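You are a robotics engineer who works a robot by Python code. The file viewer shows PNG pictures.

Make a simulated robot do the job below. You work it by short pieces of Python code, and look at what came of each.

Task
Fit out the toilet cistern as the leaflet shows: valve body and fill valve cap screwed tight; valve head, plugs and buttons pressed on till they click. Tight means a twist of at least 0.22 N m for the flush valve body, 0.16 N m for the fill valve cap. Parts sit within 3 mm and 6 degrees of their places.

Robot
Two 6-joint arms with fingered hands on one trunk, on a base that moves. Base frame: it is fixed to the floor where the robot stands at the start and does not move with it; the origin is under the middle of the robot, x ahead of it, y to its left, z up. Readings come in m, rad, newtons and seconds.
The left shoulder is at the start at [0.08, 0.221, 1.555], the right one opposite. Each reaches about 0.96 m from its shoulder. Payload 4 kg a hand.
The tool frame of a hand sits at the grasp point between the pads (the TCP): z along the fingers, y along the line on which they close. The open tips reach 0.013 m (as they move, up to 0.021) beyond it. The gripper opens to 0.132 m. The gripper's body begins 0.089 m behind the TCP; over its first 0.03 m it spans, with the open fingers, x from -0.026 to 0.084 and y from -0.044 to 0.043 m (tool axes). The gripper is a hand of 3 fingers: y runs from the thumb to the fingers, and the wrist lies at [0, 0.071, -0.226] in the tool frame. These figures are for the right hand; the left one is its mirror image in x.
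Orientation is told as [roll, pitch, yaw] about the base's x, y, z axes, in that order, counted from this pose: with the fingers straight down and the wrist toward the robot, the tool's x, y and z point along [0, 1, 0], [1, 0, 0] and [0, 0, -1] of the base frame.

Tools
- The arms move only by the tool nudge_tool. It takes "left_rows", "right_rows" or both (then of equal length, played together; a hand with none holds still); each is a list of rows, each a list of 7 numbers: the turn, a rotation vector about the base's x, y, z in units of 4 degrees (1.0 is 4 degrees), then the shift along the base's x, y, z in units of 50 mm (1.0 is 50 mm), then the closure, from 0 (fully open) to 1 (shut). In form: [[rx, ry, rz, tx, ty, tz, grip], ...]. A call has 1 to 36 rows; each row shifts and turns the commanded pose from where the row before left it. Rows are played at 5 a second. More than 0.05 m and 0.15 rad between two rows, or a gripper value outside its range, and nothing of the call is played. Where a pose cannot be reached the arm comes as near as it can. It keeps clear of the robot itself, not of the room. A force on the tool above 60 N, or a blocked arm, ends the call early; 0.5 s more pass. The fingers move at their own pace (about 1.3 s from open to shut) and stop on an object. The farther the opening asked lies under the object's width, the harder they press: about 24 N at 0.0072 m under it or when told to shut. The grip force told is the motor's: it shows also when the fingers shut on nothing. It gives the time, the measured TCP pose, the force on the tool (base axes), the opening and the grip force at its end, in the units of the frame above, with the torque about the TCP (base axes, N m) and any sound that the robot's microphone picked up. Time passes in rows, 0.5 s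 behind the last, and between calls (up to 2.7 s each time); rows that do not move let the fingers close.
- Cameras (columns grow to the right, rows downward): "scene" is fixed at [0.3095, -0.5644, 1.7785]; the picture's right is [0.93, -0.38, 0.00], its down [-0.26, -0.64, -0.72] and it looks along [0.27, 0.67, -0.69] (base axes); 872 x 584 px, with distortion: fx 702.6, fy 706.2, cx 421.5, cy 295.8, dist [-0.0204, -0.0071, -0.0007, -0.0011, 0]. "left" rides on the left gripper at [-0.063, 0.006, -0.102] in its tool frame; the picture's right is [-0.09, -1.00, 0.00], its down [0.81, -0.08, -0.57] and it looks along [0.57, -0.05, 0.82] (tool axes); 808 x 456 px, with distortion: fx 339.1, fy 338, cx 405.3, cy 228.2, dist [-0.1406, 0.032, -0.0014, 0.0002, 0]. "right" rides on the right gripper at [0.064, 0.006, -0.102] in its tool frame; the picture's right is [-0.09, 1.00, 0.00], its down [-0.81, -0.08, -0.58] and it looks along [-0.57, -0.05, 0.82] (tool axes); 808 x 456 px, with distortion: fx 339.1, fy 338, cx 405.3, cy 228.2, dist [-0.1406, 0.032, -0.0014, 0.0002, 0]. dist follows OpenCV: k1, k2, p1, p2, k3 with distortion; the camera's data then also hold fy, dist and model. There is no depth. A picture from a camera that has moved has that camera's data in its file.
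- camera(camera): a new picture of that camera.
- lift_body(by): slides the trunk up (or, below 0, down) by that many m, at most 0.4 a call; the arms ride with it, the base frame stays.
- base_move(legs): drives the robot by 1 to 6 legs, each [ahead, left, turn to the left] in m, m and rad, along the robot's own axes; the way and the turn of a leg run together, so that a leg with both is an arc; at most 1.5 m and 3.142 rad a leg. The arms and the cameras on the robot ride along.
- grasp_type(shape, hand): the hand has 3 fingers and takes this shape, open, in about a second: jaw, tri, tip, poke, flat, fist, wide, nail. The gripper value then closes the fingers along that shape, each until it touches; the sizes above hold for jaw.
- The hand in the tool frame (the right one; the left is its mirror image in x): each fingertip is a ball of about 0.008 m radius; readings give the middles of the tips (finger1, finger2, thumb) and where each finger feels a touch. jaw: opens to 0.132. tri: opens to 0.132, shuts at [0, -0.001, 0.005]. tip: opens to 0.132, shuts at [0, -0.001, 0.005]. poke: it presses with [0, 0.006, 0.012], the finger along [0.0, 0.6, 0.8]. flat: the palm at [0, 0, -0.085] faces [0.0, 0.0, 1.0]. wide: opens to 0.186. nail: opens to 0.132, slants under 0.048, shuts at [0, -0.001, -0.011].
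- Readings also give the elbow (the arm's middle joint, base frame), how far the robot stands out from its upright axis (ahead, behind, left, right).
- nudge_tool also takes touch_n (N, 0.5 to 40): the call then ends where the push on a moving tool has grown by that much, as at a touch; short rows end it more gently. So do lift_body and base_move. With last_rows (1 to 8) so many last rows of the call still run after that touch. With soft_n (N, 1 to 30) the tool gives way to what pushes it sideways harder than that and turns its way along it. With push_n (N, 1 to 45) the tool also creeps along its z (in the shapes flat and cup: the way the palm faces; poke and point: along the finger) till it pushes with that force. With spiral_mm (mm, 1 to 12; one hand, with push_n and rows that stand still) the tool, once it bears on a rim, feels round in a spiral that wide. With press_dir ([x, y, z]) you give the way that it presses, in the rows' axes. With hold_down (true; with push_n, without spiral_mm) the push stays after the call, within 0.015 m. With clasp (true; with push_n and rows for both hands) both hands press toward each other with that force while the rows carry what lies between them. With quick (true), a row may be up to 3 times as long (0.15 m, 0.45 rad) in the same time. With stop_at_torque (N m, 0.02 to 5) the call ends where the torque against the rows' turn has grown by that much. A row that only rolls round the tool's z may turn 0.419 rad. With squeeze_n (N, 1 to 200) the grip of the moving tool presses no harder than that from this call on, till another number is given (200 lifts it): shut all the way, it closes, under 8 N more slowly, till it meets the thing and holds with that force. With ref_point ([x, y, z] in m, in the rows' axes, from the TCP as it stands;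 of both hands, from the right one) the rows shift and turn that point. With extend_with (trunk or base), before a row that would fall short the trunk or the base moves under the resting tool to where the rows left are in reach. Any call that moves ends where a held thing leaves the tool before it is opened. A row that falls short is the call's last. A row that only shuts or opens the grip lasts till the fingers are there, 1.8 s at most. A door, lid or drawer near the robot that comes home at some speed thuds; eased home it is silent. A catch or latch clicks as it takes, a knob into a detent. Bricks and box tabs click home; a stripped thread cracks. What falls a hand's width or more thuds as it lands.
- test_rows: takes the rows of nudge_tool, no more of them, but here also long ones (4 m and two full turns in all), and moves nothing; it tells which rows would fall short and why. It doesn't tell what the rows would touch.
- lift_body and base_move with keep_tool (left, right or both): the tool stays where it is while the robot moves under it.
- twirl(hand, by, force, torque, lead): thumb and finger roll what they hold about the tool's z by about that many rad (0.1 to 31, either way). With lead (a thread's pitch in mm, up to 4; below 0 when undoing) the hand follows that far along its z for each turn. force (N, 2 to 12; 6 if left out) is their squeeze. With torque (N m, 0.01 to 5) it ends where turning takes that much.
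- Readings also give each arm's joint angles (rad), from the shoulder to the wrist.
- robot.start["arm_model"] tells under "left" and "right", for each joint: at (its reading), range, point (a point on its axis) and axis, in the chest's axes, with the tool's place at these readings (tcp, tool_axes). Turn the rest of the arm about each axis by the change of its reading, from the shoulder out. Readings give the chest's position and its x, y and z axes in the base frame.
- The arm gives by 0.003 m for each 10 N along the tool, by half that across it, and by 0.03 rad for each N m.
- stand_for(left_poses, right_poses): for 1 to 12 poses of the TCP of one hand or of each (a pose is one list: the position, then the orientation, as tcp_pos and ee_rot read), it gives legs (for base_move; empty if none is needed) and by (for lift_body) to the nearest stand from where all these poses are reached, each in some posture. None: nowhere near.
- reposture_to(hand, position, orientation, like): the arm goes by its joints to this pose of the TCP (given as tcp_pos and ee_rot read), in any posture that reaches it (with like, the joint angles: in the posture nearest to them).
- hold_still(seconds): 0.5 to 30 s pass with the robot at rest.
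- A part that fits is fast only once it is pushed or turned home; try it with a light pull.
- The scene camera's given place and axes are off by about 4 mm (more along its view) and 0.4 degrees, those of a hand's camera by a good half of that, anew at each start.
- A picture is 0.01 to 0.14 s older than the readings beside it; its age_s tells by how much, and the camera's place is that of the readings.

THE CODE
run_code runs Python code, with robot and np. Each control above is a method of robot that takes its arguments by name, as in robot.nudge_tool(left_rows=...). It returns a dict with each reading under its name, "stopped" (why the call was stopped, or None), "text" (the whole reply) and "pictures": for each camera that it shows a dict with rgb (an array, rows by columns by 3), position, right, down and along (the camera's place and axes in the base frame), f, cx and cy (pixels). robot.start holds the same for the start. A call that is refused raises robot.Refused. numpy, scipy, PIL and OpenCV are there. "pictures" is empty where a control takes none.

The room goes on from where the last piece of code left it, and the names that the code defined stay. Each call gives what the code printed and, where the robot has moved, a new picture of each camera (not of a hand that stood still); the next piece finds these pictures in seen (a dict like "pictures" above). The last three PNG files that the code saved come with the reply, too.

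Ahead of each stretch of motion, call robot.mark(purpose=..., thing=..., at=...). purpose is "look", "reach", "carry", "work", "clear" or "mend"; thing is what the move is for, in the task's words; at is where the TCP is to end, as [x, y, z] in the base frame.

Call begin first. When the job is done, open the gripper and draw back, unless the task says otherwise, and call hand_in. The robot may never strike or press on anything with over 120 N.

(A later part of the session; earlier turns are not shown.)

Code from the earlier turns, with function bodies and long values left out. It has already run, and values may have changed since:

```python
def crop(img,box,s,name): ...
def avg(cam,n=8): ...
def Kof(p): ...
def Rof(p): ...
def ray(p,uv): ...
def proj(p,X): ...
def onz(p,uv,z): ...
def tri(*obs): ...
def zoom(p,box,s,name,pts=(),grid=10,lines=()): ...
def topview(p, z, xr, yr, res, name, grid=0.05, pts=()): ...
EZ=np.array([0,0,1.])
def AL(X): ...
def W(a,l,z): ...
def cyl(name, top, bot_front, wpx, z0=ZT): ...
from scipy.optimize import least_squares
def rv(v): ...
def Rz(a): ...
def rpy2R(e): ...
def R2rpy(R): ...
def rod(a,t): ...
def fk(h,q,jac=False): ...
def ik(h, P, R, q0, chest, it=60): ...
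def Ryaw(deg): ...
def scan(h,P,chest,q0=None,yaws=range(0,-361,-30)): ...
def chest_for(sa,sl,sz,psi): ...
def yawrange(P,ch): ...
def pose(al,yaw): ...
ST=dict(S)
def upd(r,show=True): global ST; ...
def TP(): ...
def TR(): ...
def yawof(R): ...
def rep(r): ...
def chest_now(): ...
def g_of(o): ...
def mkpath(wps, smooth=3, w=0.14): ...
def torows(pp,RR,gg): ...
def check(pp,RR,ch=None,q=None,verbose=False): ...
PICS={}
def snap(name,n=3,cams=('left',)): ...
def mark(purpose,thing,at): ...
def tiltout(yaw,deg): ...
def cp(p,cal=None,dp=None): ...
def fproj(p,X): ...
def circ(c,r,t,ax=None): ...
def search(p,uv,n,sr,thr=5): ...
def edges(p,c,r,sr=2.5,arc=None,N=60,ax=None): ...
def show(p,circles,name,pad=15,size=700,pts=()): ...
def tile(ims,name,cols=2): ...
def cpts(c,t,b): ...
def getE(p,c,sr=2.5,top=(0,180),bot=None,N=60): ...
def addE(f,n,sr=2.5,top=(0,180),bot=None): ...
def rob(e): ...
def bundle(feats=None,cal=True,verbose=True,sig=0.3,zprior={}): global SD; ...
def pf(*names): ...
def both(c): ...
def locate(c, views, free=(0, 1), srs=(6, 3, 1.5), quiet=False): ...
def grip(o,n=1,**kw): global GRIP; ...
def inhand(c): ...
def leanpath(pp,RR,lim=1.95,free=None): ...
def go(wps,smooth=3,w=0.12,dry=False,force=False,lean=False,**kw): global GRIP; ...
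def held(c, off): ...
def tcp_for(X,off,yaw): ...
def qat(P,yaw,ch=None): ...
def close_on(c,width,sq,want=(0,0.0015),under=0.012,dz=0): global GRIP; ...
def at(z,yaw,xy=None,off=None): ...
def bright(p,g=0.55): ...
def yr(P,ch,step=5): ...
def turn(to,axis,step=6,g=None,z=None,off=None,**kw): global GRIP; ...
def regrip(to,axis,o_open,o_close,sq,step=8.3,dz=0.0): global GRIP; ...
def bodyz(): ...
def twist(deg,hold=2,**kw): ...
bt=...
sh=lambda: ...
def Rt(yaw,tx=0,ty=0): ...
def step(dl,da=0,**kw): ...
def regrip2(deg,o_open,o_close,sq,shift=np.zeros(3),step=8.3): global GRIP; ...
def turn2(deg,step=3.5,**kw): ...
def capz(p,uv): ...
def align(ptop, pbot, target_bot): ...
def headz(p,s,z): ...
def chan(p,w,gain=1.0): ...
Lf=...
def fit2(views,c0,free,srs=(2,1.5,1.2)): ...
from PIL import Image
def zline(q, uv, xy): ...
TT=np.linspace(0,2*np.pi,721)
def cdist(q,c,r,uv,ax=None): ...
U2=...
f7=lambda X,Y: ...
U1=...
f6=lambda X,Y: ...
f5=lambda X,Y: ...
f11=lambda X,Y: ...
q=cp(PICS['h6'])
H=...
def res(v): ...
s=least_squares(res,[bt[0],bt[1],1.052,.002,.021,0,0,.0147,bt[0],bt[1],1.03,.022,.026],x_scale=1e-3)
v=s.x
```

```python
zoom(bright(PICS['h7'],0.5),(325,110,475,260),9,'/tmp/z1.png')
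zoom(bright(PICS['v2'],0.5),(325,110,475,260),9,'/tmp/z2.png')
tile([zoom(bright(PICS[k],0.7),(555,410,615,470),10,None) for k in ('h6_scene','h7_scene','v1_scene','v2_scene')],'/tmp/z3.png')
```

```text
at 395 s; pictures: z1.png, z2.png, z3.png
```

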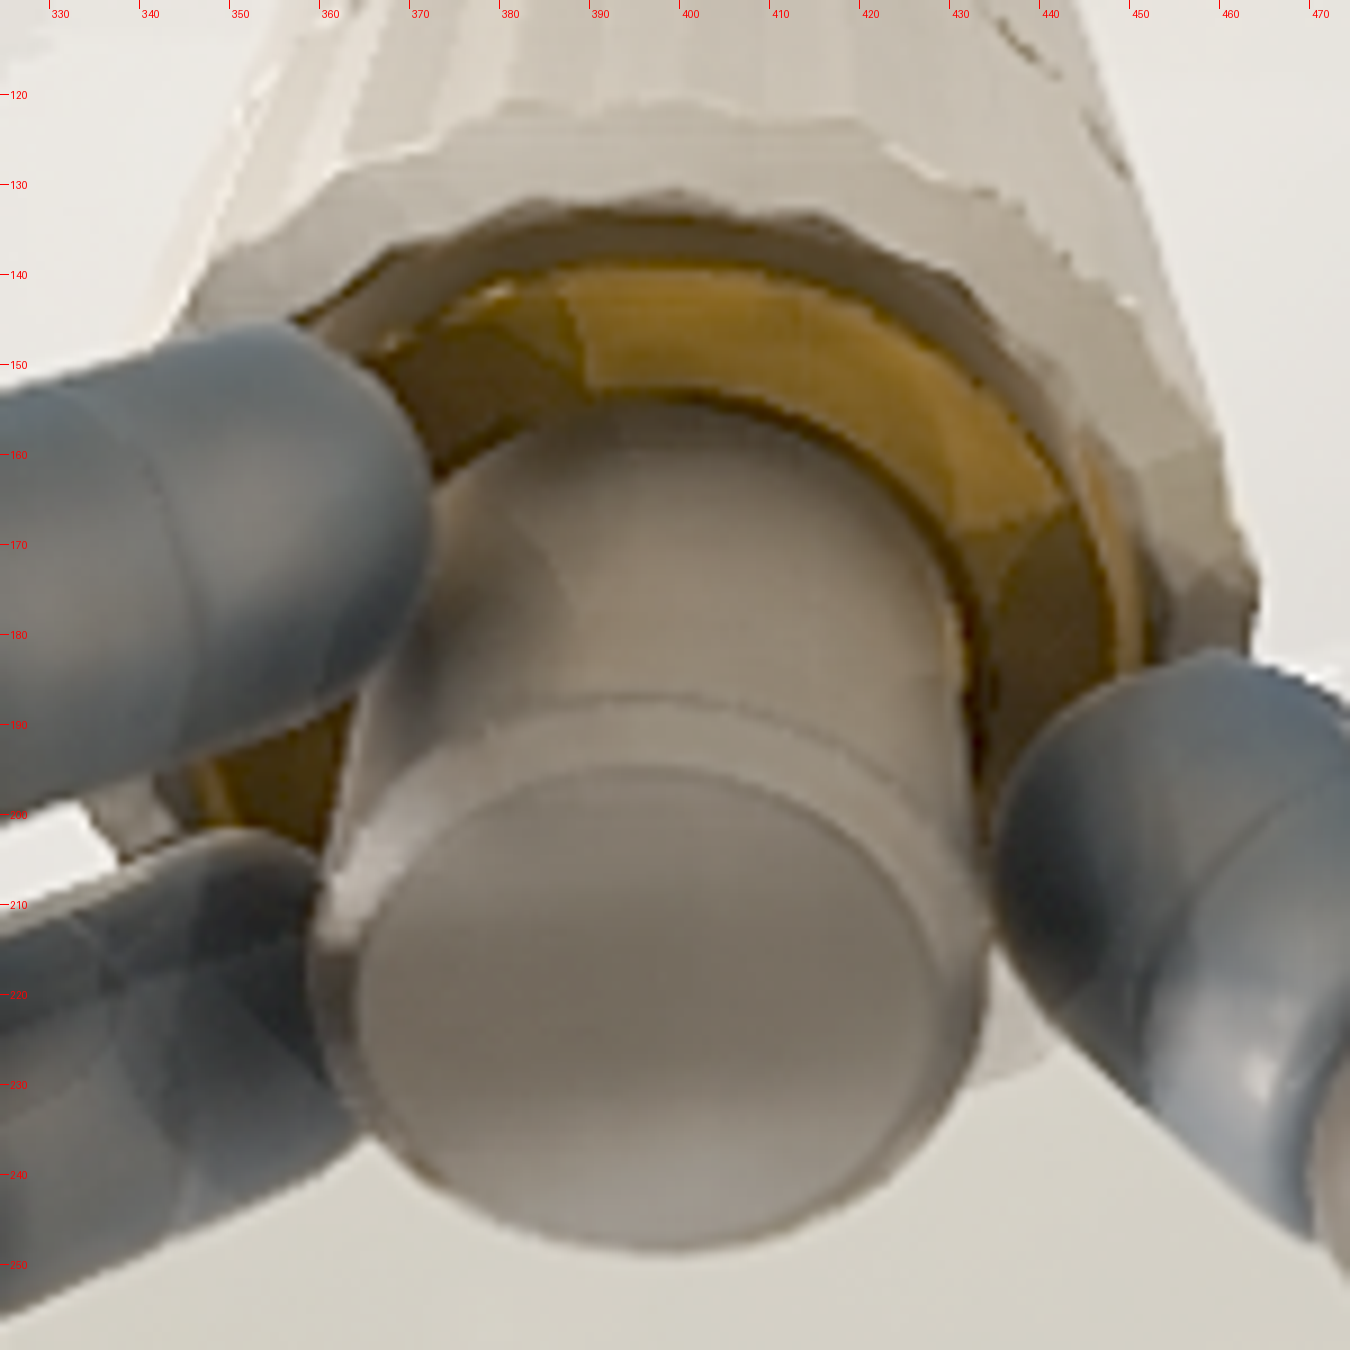

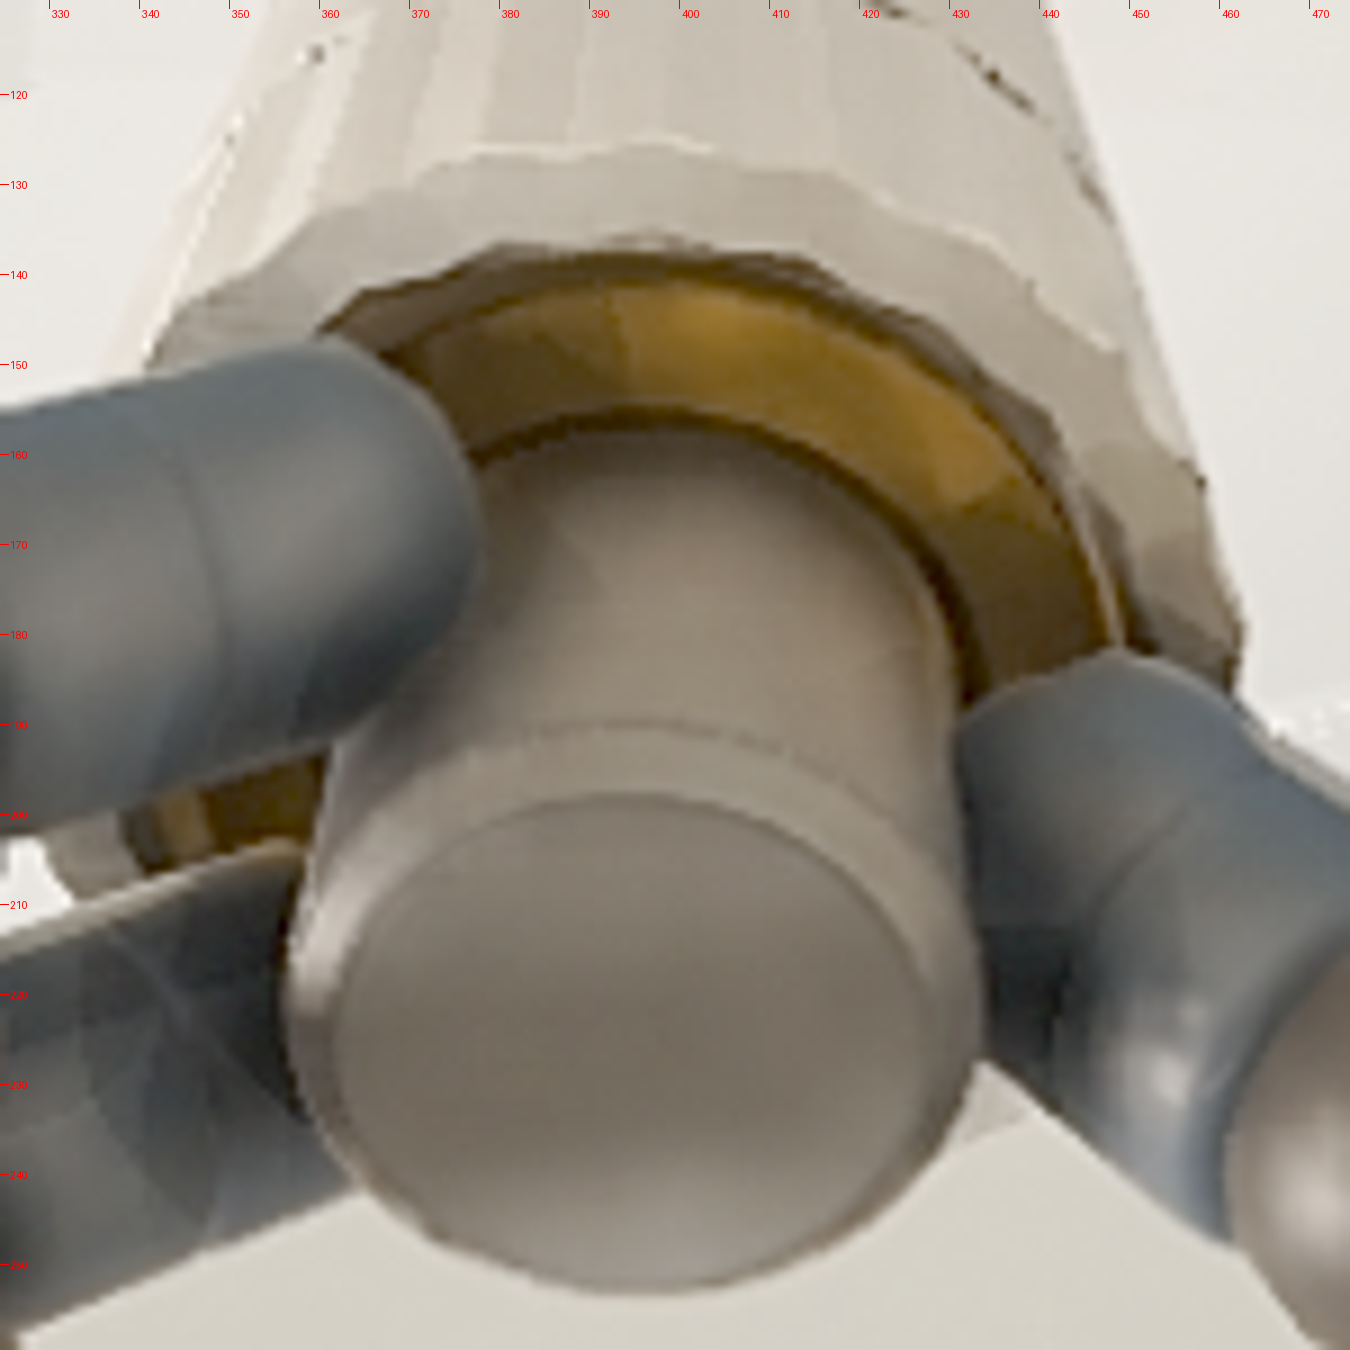

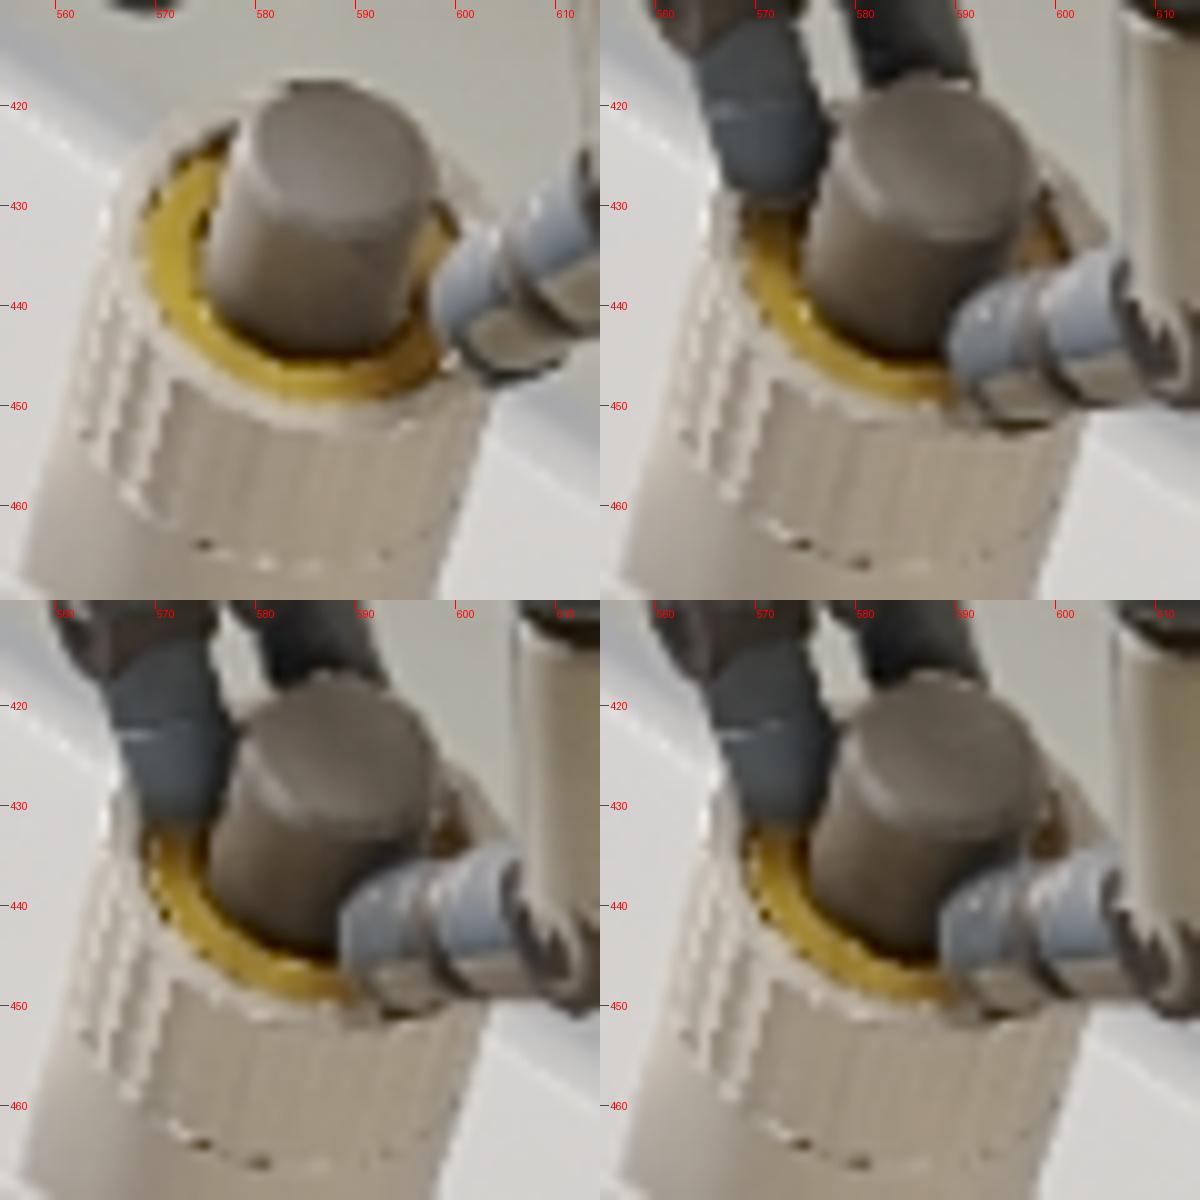

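```python
from scipy import ndimage as ndi
snap('v2b',8,cams=('scene',))
def prof(p,u0,u1,v0,v1):
    a=p['rgb'][v0:v1,u0:u1].astype(float); return a.mean(1)
for k in ('u7_scene','h6_scene','h7_scene','h8_scene','v1_scene','v2_scene','v2b_scene'):
    a=prof(PICS[k],583,587,440,455)
    print(k,'R',a[:,0].round().astype(int),'\n         Y',((a[:,0]+a[:,1])/2-a[:,2]).round().astype(int))
for k in ('u7_scene','h6_scene','h7_scene','h8_scene','v1_scene','v2_scene','v2b_scene'):
    a=prof(PICS[k],584,589,413,438); print(k,a[:,0].round().astype(int))
for k in ('h6_scene','h7_scene','h8_scene','v1_scene','v2_scene','v2b_scene'):
    a=PICS[k]['rgb'][435:438,564:582].astype(float).mean(0); print(k,'R',a[:,0].round().astype(int),'\n         Y',((a[:,0]+a[:,1])/2-a[:,2]).round().astype(int))
```

```text
u7_scene R [ 46  42  40  36  33  27  20  16  12  44 161 202 187 124 128] 
         Y [12 11 10  9  8  7  6  5  6  9 14 18 21 25 28]
h6_scene R [ 48  44  40  34  25  21  74 150 144 144 160 170 162 128 130] 
         Y [ 18  16  15  14  16  14  61  91 100  82  53  31  24  25  28]
h7_scene R [ 36  33  30  25  18  14  50 116 114 115 130 137 124 130 133] 
         Y [13 12 11 10 11  8 40 67 76 65 44 27 23 26 29]
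h8_scene R [ 34  32  28  23  17  31 110 112 108 103 124 138 124 132 133] 
         Y [12 11 10 11 12 23 60 74 73 59 39 26 23 26 28]
v1_scene R [ 33  32  28  23  16  30 110 112 108 102 124 138 125 132 134] 
         Y [12 11 11 11 12 23 61 75 73 59 39 26 24 26 28]
v2_scene R [ 35  34  30  24  17  17  66 116 112 106 125 140 127 130 132] 
         Y [13 12 12 11 12 12 42 68 73 60 40 26 23 25 28]
v2b_scene R [ 36  34  30  24  16  18  67 116 112 106 125 140 128 131 132] 
         Y [13 12 12 11 12 12 42 68 73 60 40 26 23 26 27]
u7_scene [152 153 152 152 159 140 128 130 130 131 131 131 131 130 131 131 132 132 122 108  91  70  66  63  59]
h6_scene [152 153 153 155 160  63  72  80  83  86  90  92  94  98 100 102 104 104  94  80  71  64  62  59  56]
h7_scene [26 18 13 12 33 56 58 59 61 63 67 68 72 77 81 84 87 87 80 68 61 46 44 42 39]
h8_scene [21 16 11  9 36 47 57 58 58 60 64 65 69 73 77 81 83 87 76 61 52 48 44 41 37]
v1_scene [22 16 11 10 36 47 57 58 59 60 64 66 68 73 77 81 84 87 76 61 52 47 44 41 37]
v2_scene [22 16 12 10 45 47 59 59 60 62 64 65 69 72 76 78 82 84 74 63 53 48 44 41 37]
v2b_scene [21 16 12 10 45 48 59 60 61 62 64 66 69 73 76 78 83 84 75 63 53 48 45 41 37]
h6_scene R [194 187 185 178 170 166 156 157 157 146 111 116 125 112 100  89  76  66] 
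         Y [ 13  16  18  21  34  62  92 110 111  98  72  44  26  21  22  23  24  24]
h7_scene R [191 185 168 154 137 124 111 101  95  81  53  75  93  85  78  70  63  57] 
         Y [12 16 17 18 28 46 64 70 66 55 40 30 25 22 23 22 22 20]
h8_scene R [191 184 175 160 141  73 107  84  81  80  49  38  76  73  70  64  57  51] 
         Y [13 16 17 16 19 33 51 61 59 51 38 26 23 22 20 19 19 18]
v1_scene R [191 184 175 160 141  72 108  84  82  80  50  38  76  73  69  65  56  51] 
         Y [13 16 16 15 19 33 52 61 60 52 38 26 23 21 20 20 19 17]
v2_scene R [191 185 172 162 144  78 113  89  85  83  54  34  72  73  69  65  58  52] 
         Y [13 16 16 16 20 35 55 65 63 55 40 26 23 21 20 19 18 18]
v2b_scene R [191 185 172 162 144  78 114  89  85  83  54  33  72  73  69  64  58  52] 
         Y [12 16 16 16 20 35 55 65 64 55 40 25 23 21 20 19 18 18]
at 395 s; pictures: none, as the robot has not moved
```

```python
GRIP=g_of(0.0175)
r=robot.nudge_tool(left_rows=[[0,0,0,0,0,-0.02,GRIP]]*8,squeeze_n=12,touch_n=15); upd(r)
print(ST['left_fingertips'])
snap('v3',3,cams=('left','scene'))
tile([zoom(bright(PICS[k],0.5),(325,110,475,260),5,None) for k in ('v2','v3')],'/tmp/z1.png')
```

```text
t 397.2 stop None | AL [ 0.5985 -0.4046  1.0424] rp -0.6 -0.1 yaw 69.8 F [-5.4, 4.0, 45.0] M [0.3, 0.16, 0.01] open 0.0241 gf 11.8 q [-0.11  0.6   0.    1.03  0.61 -1.27  2.03] chz 1.572
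   > left_touch: [[-0.0096, 0.0148, 0.009], [0.0124, 0.0159, 0.0101], [0.0001, -0.0124, 0.0071]]
   > left joints allow a turn about the tool's z of: [0.873, -0.698]
[[-0.0119, 0.0168, 0.0032], [0.0128, 0.0185, 0.0031], [0.0004, -0.0159, 0.0013]]
at 397 s; pictures: scene, z1.png
```

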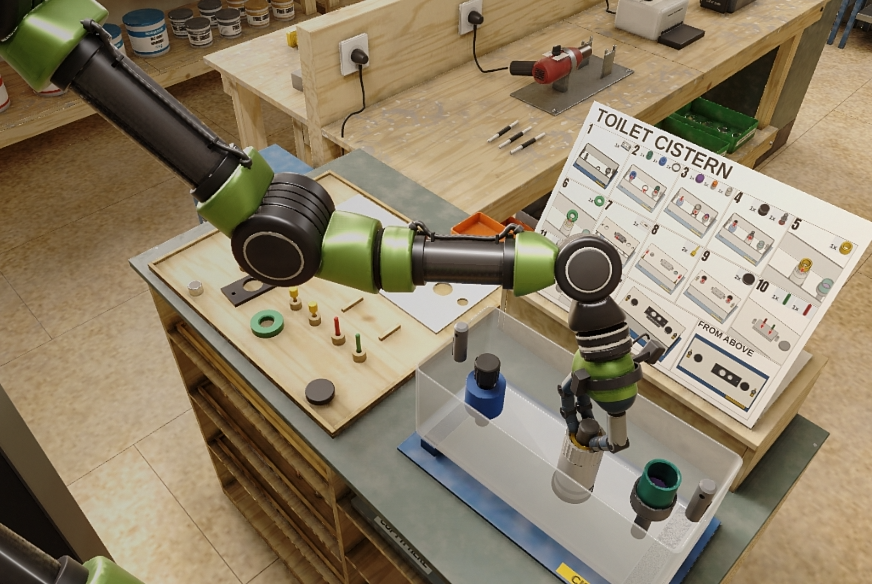

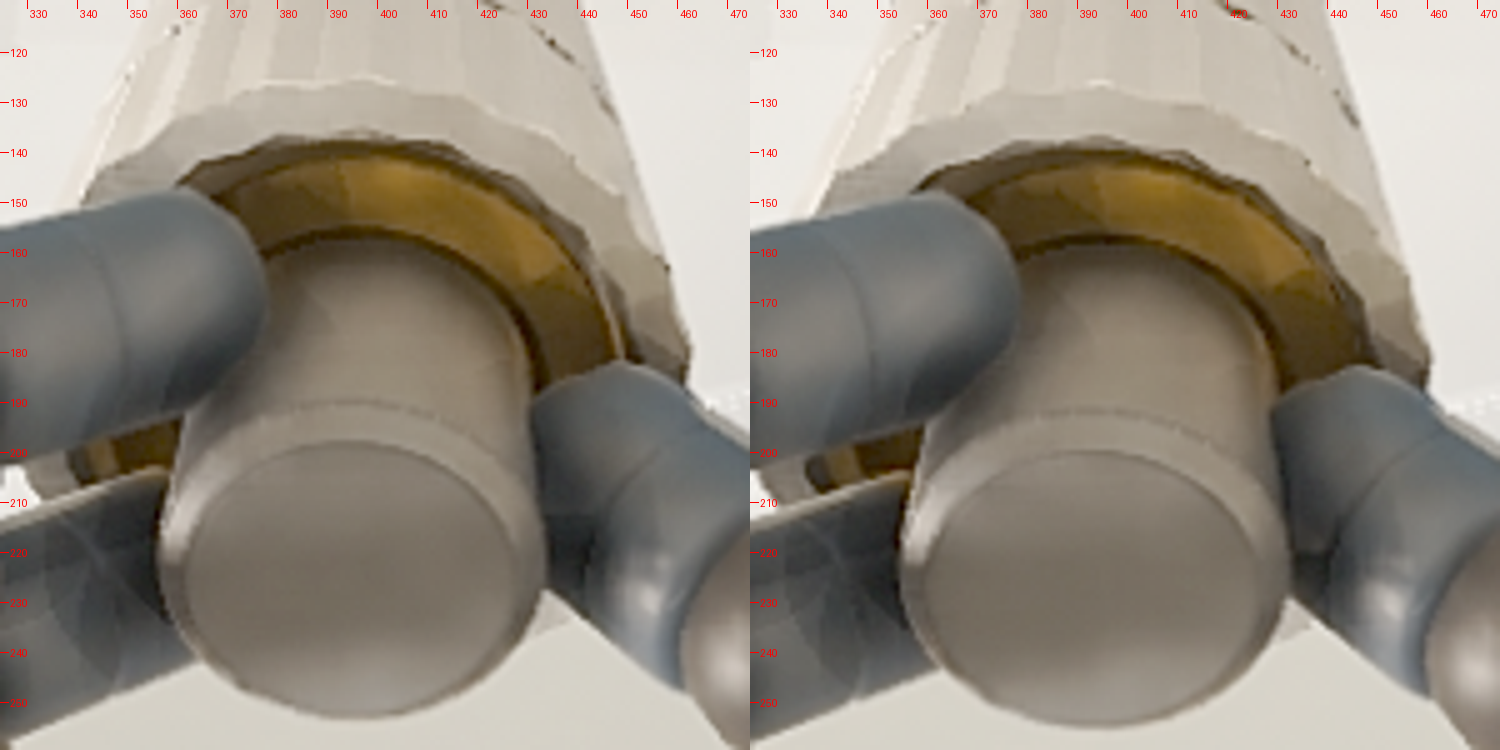

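```python
mark('work','valve head',TP()+[0,0,0.015])
GRIP=g_of(0.012)
r=robot.nudge_tool(left_rows=[[0,0,0,0,0,0.1,GRIP]]*5,squeeze_n=10); upd(r)
snap('v4',3,cams=('left','scene'))
tile([zoom(bright(PICS[k],0.5),(325,110,475,260),5,None) for k in ('v3','v4')],'/tmp/z1.png')
```

```text
t 398.5 stop None | AL [ 0.5993 -0.4037  1.0466] rp -0.2 -0.1 yaw 69.8 F [0.4, -0.5, 3.0] M [0.04, -0.01, 0.03] open 0.0194 gf 9.9 q [-0.11  0.58  0.    1.09  0.61 -1.31  2.05] chz 1.573
   > left_touch: [[-0.0083, 0.0127, 0.0069], [0.0086, 0.0129, 0.0056], [0.0009, -0.0092, 0.0031]]
   > left joints allow a turn about the tool's z of: [1.047, -0.698]
at 399 s; pictures: scene, right, left, z1.png
```

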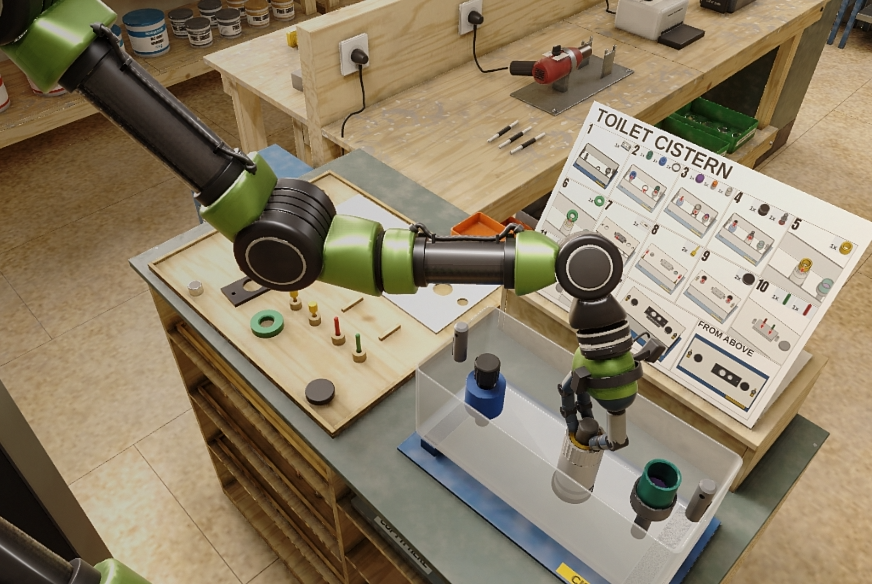

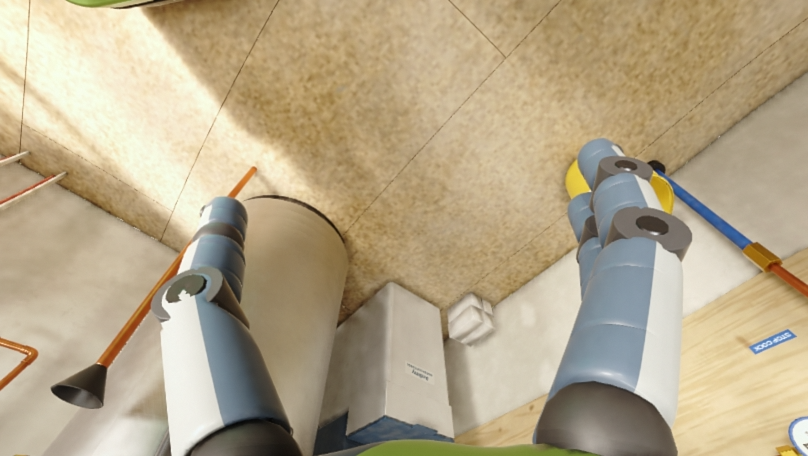

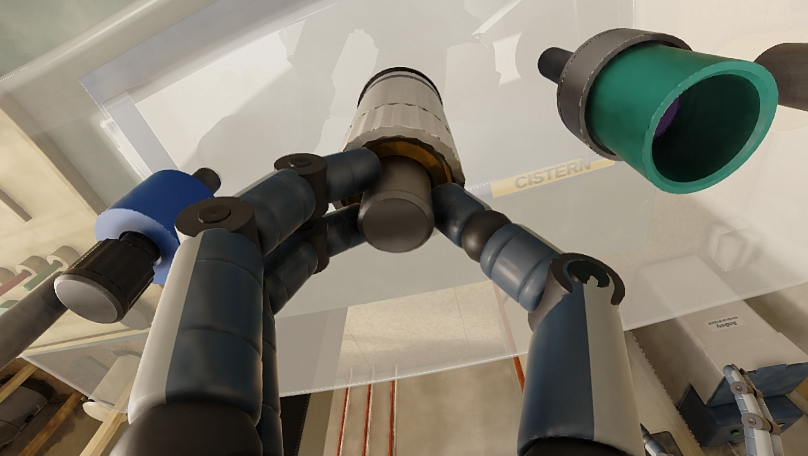

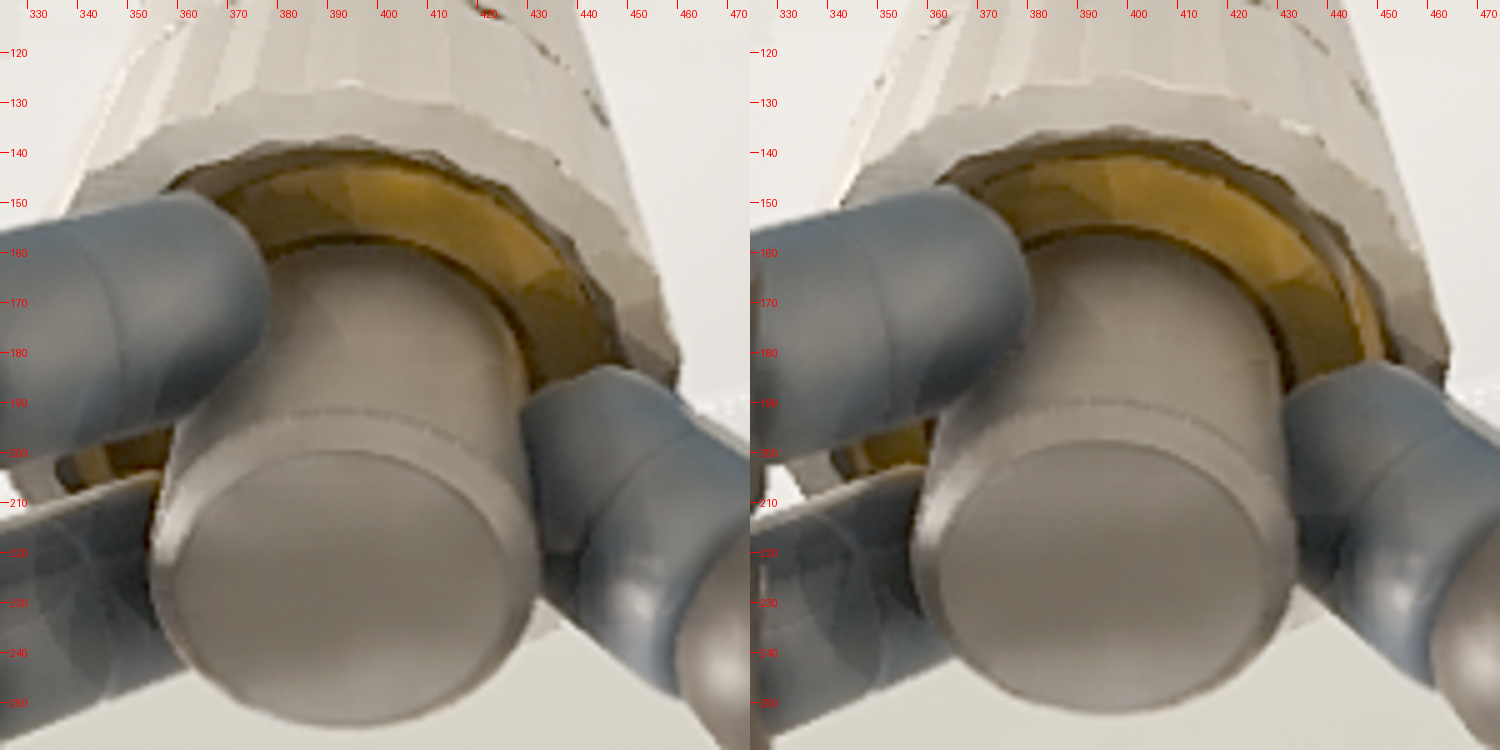

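```python
r=robot.nudge_tool(left_rows=[[0,0,0,0,0,0.04,GRIP]]*8,touch_n=8); upd(r)
snap('v5',3,cams=('left','scene'))
tile([zoom(bright(PICS[k],0.5),(325,95,475,260),5,None) for k in ('v4','v5')]+[zoom(bright(PICS[k],0.7),(550,400,625,470),10,None) for k in ('v4_scene','v5_scene')],'/tmp/z1.png')
```

```text
t 400.6 stop None | AL [ 0.5979 -0.4015  1.0594] rp -0.1 -0.1 yaw 69.8 F [1.0, 0.7, -0.6] M [0.0, 0.02, -0.02] open 0.0183 gf 9.8 q [-0.11  0.57  0.    1.13  0.6  -1.35  2.08] chz 1.5733
   > left_touch: [[-0.0077, 0.0131, 0.005], [0.0071, 0.0136, 0.0046], [0.001, -0.0095, 0.0036]]
   > left joints allow a turn about the tool's z of: [1.222, -0.698]
at 401 s; pictures: scene, left, z1.png
```

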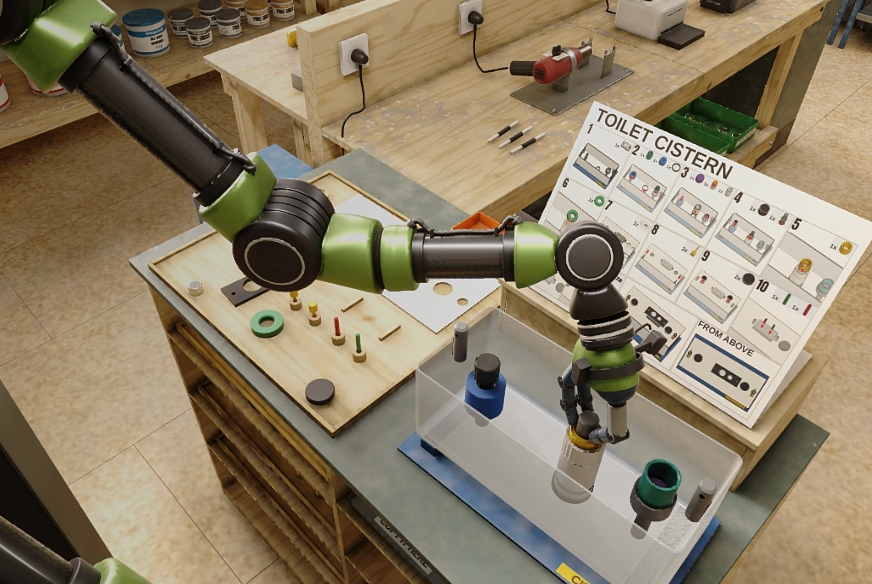

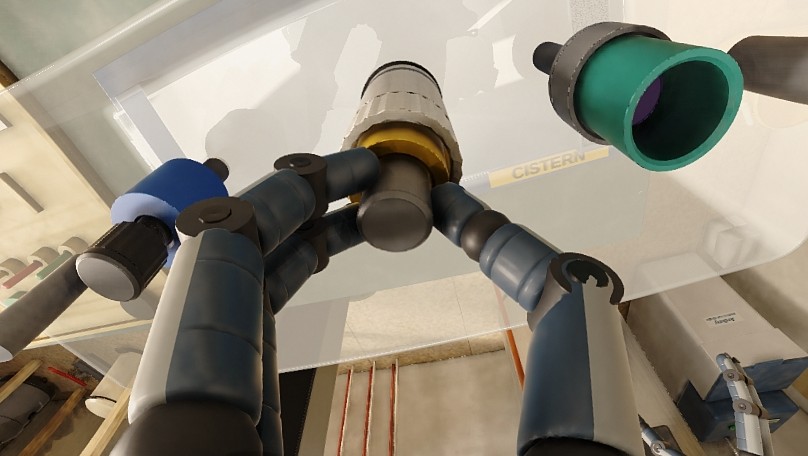

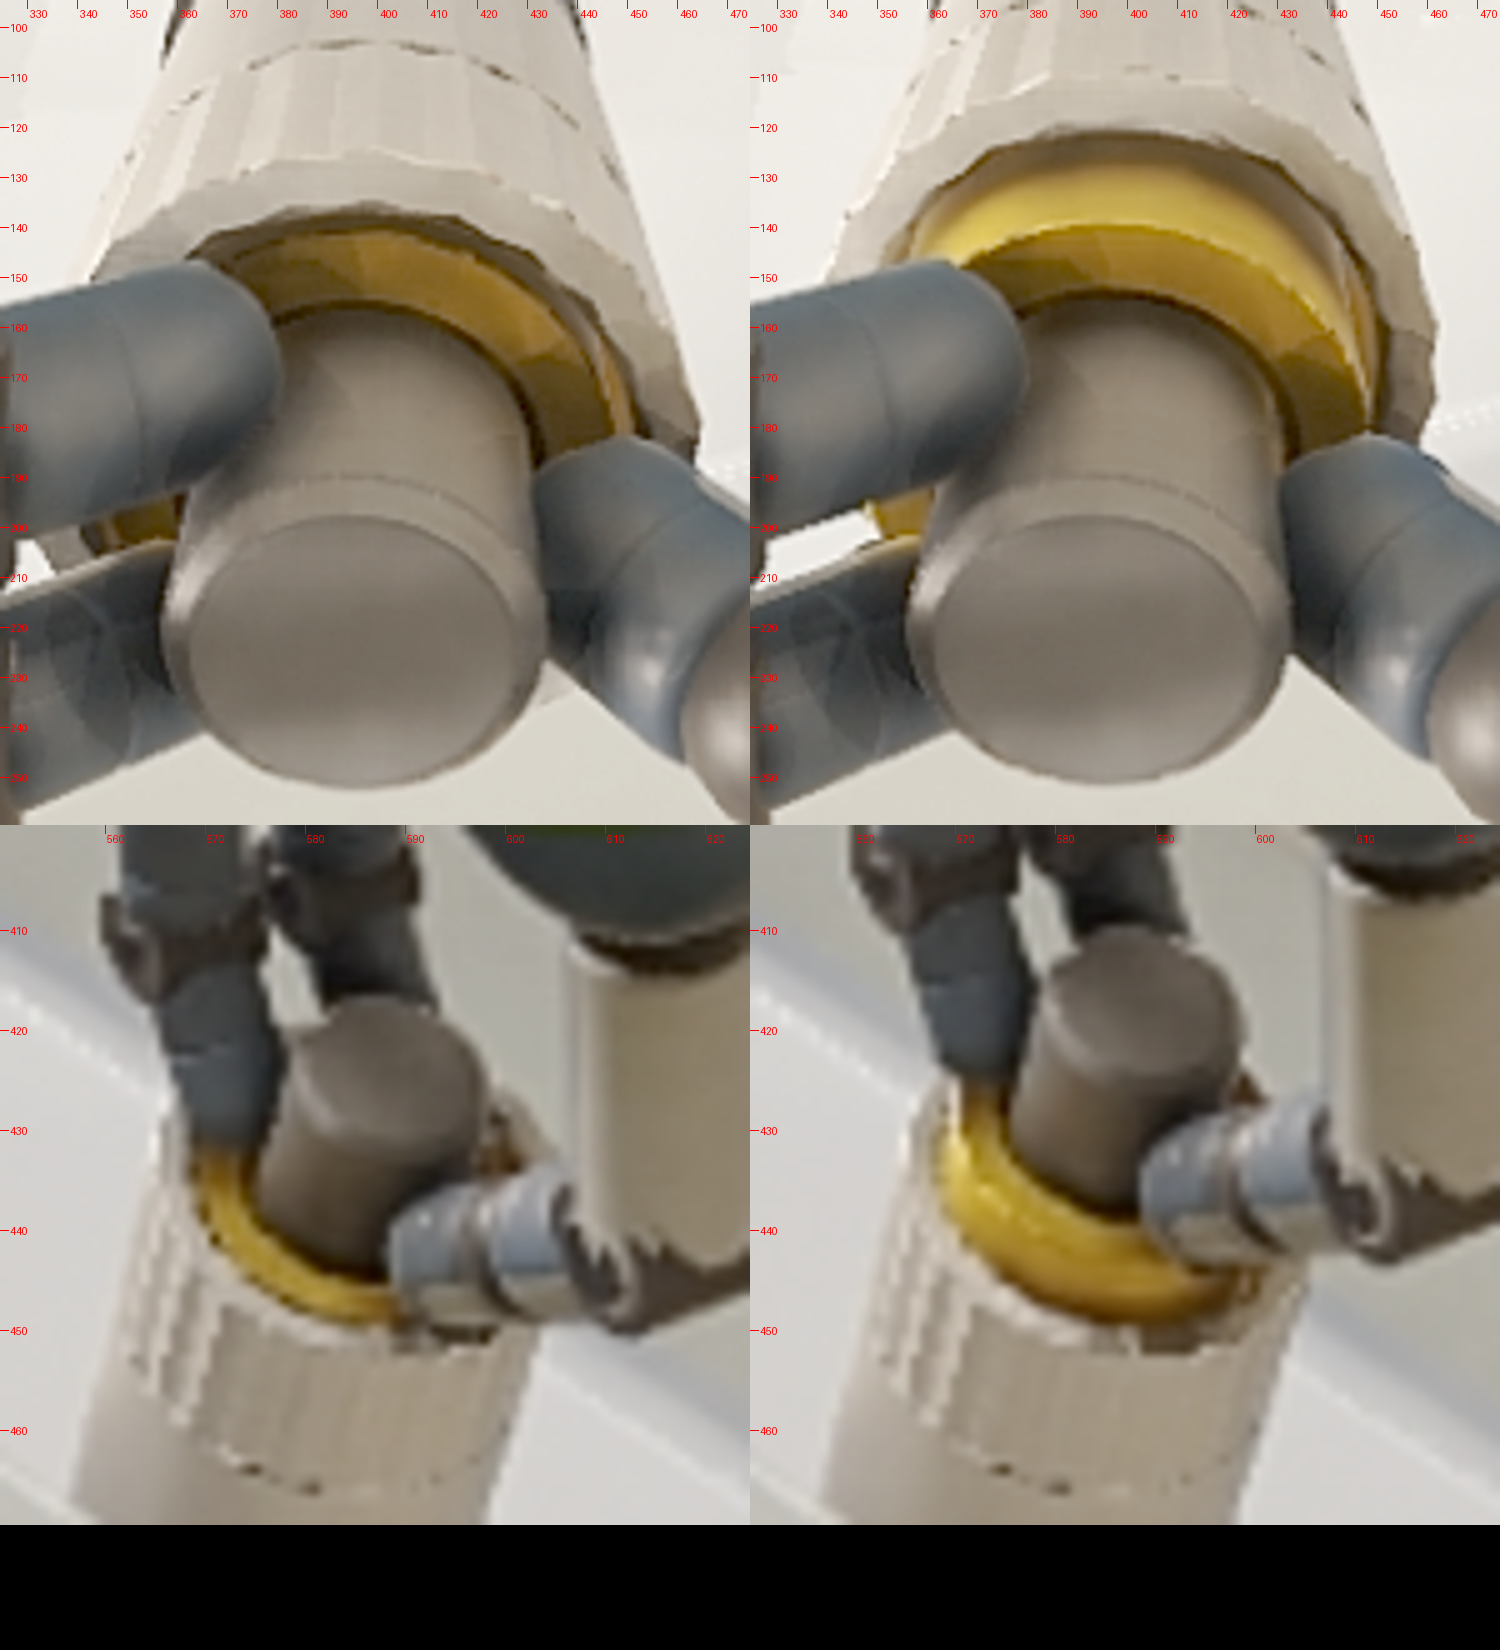

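```python
P=TP()+[0,0,0.045]
mark('mend','valve head',P)
r=robot.nudge_tool(left_rows=[[0,0,0,0,0,0.15,GRIP]]*6,squeeze_n=12); upd(r)
snap('v6',4,cams=('left','scene'))
tile([zoom(bright(PICS['v6'],0.7),(335,60,465,260),5,None),zoom(bright(PICS['v6_scene'],0.8),(555,375,620,475),10,None)],'/tmp/z1.png')
```

```text
t 402.3 stop None | AL [ 0.5982 -0.4017  1.1055] rp -0.1 0.0 yaw 69.8 F [-0.2, 0.0, -0.8] M [0.01, -0.02, 0.02] open 0.0184 gf 12.0 q [-0.11  0.59  0.    1.25  0.59 -1.45  2.15] chz 1.5733
   > left_touch: [[-0.0076, 0.0131, 0.0054], [0.0077, 0.0136, 0.0052], [0.0007, -0.0108, 0.0036]]
   > left joints allow a turn about the tool's z of: [1.571, -0.698]
at 402 s; pictures: scene, left, z1.png
```

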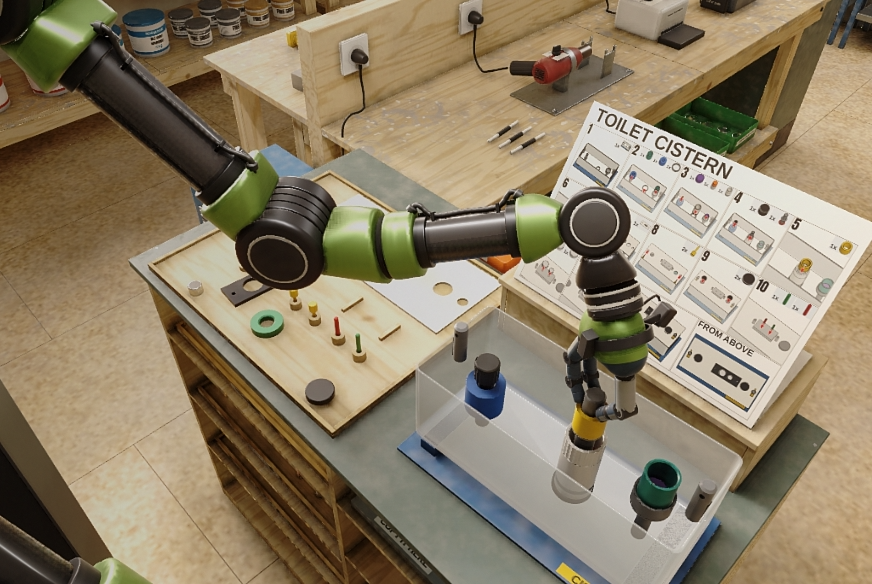

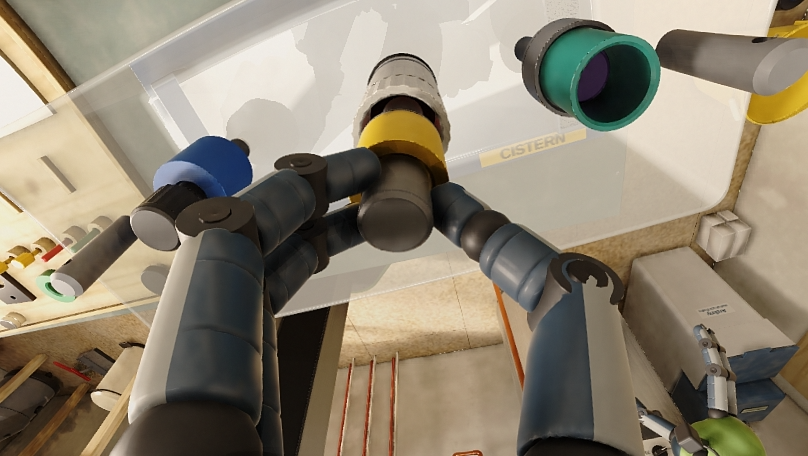

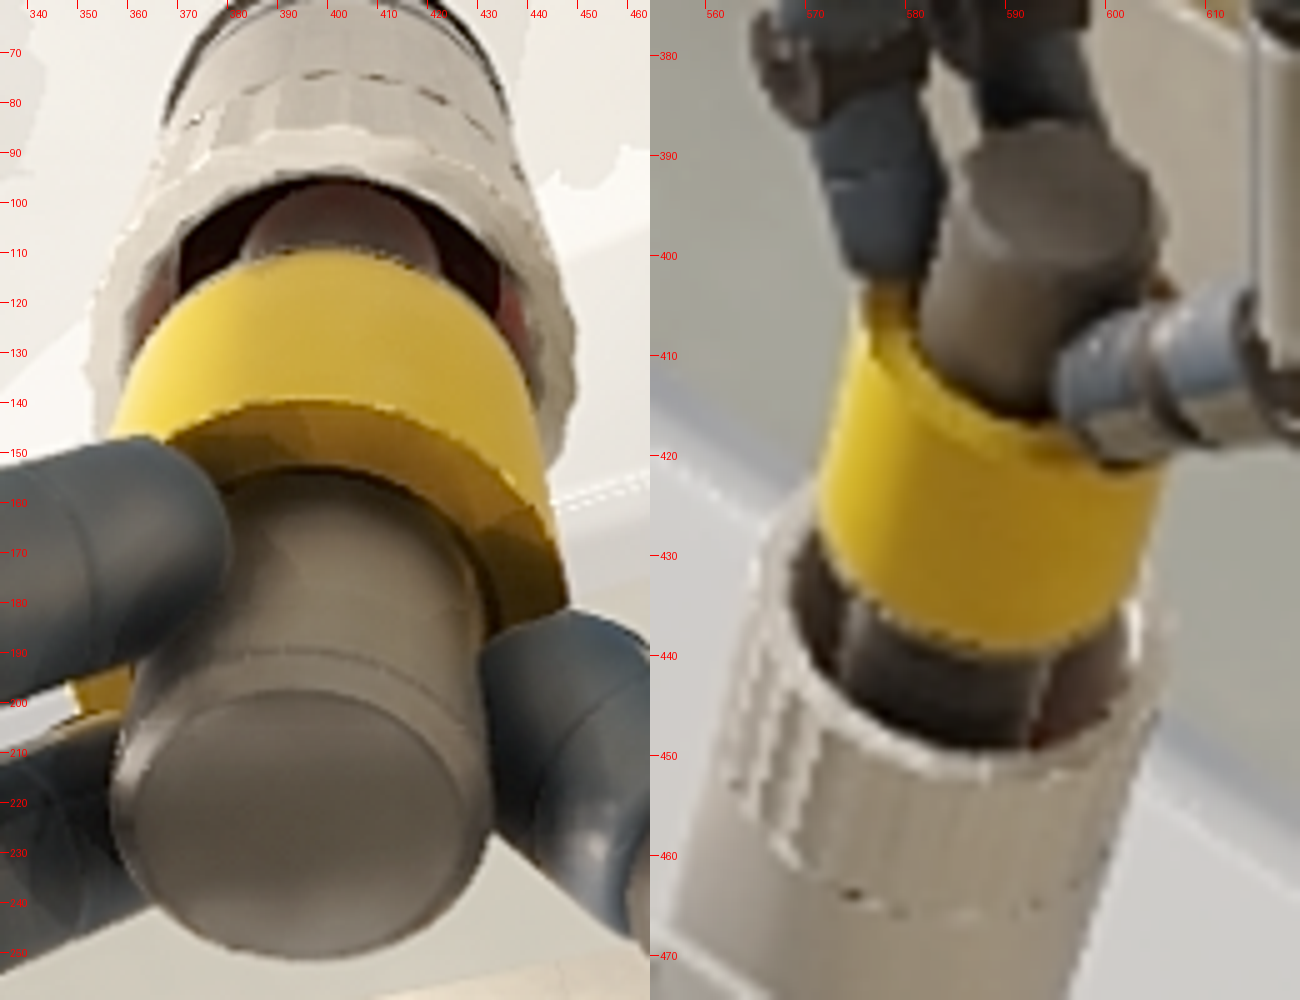

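```python
P0=TP().copy(); HOME_T=P0.copy()
a0,l0,_=AL(P0)
F=W(a0-0.005,l0+0.080,1.031)
mark('mend','valve head',F)
go([(W(a0,l0,1.172),None,None,0.02),(W(a0-0.005,l0+0.080,1.172),None,None,0.022),(W(a0-0.005,l0+0.080,1.046),None,None,0.022)],smooth=2)
r=go([(F-[0,0,0.008],None,None,0.004)],smooth=1,touch_n=3)
snap('v7',3,cams=('left','scene'))
tile([zoom(bright(PICS['v7'],0.7),(335,60,465,260),5,None),zoom(bright(PICS['v7_scene'],0.8),(490,370,590,490),8,None)],'/tmp/z1.png')
```

```text
rows 14 bad [] qmin [-0.1   0.38  0.    1.23  0.59 -1.7   2.04] qmax [-0.01  0.62  0.    1.61  0.62 -1.44  2.24] elbow zmin 1.240
t 405.6 stop None | AL [ 0.5935 -0.3205  1.0456] rp 0.1 -0.2 yaw 69.8 F [0.3, 0.1, -0.5] M [-0.02, -0.02, 0.02] open 0.0184 gf 11.9 q [-0.02  0.38  0.    1.4   0.62 -1.46  2.05] chz 1.5734
   > left_touch: [[-0.0073, 0.0135, 0.0051], [0.0077, 0.0126, 0.0055], [0.0011, -0.0098, 0.0039]]
   > left joints allow a turn about the tool's z of: [1.047, -0.873]
rows 6 bad [] qmin [-0.02  0.38  0.    1.32  0.62 -1.45  2.01] qmax [-0.01  0.38  0.    1.39  0.63 -1.4   2.04] elbow zmin 1.240
t 407.4 stop stopped in row 6 (left hand): the force on the tool changed by as much as was asked; the commanded pose now lies on the row's line, as far along as the tool got | AL [ 0.5917 -0.3223  1.03  ] rp 0.1 -0.1 yaw 69.8 F [-0.1, 0.2, 0.9] M [0.01, 0.0, 0.03] open 0.0188 gf 12.1 q [-0.02  0.38  0.    1.36  0.62 -1.42  2.02] chz 1.5734
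   > left_touch: [[-0.0081, 0.0123, 0.0052], [0.0084, 0.0133, 0.0045], [0.0007, -0.0102, 0.0039]]
   > left joints allow a turn about the tool's z of: [1.222, -0.873]
   > stopped in row 6 (left hand): the force on the tool changed by as much as was asked; the commanded pose now lies on the row's line, as far along as the tool got
at 407 s; pictures: scene, left, z1.png
```

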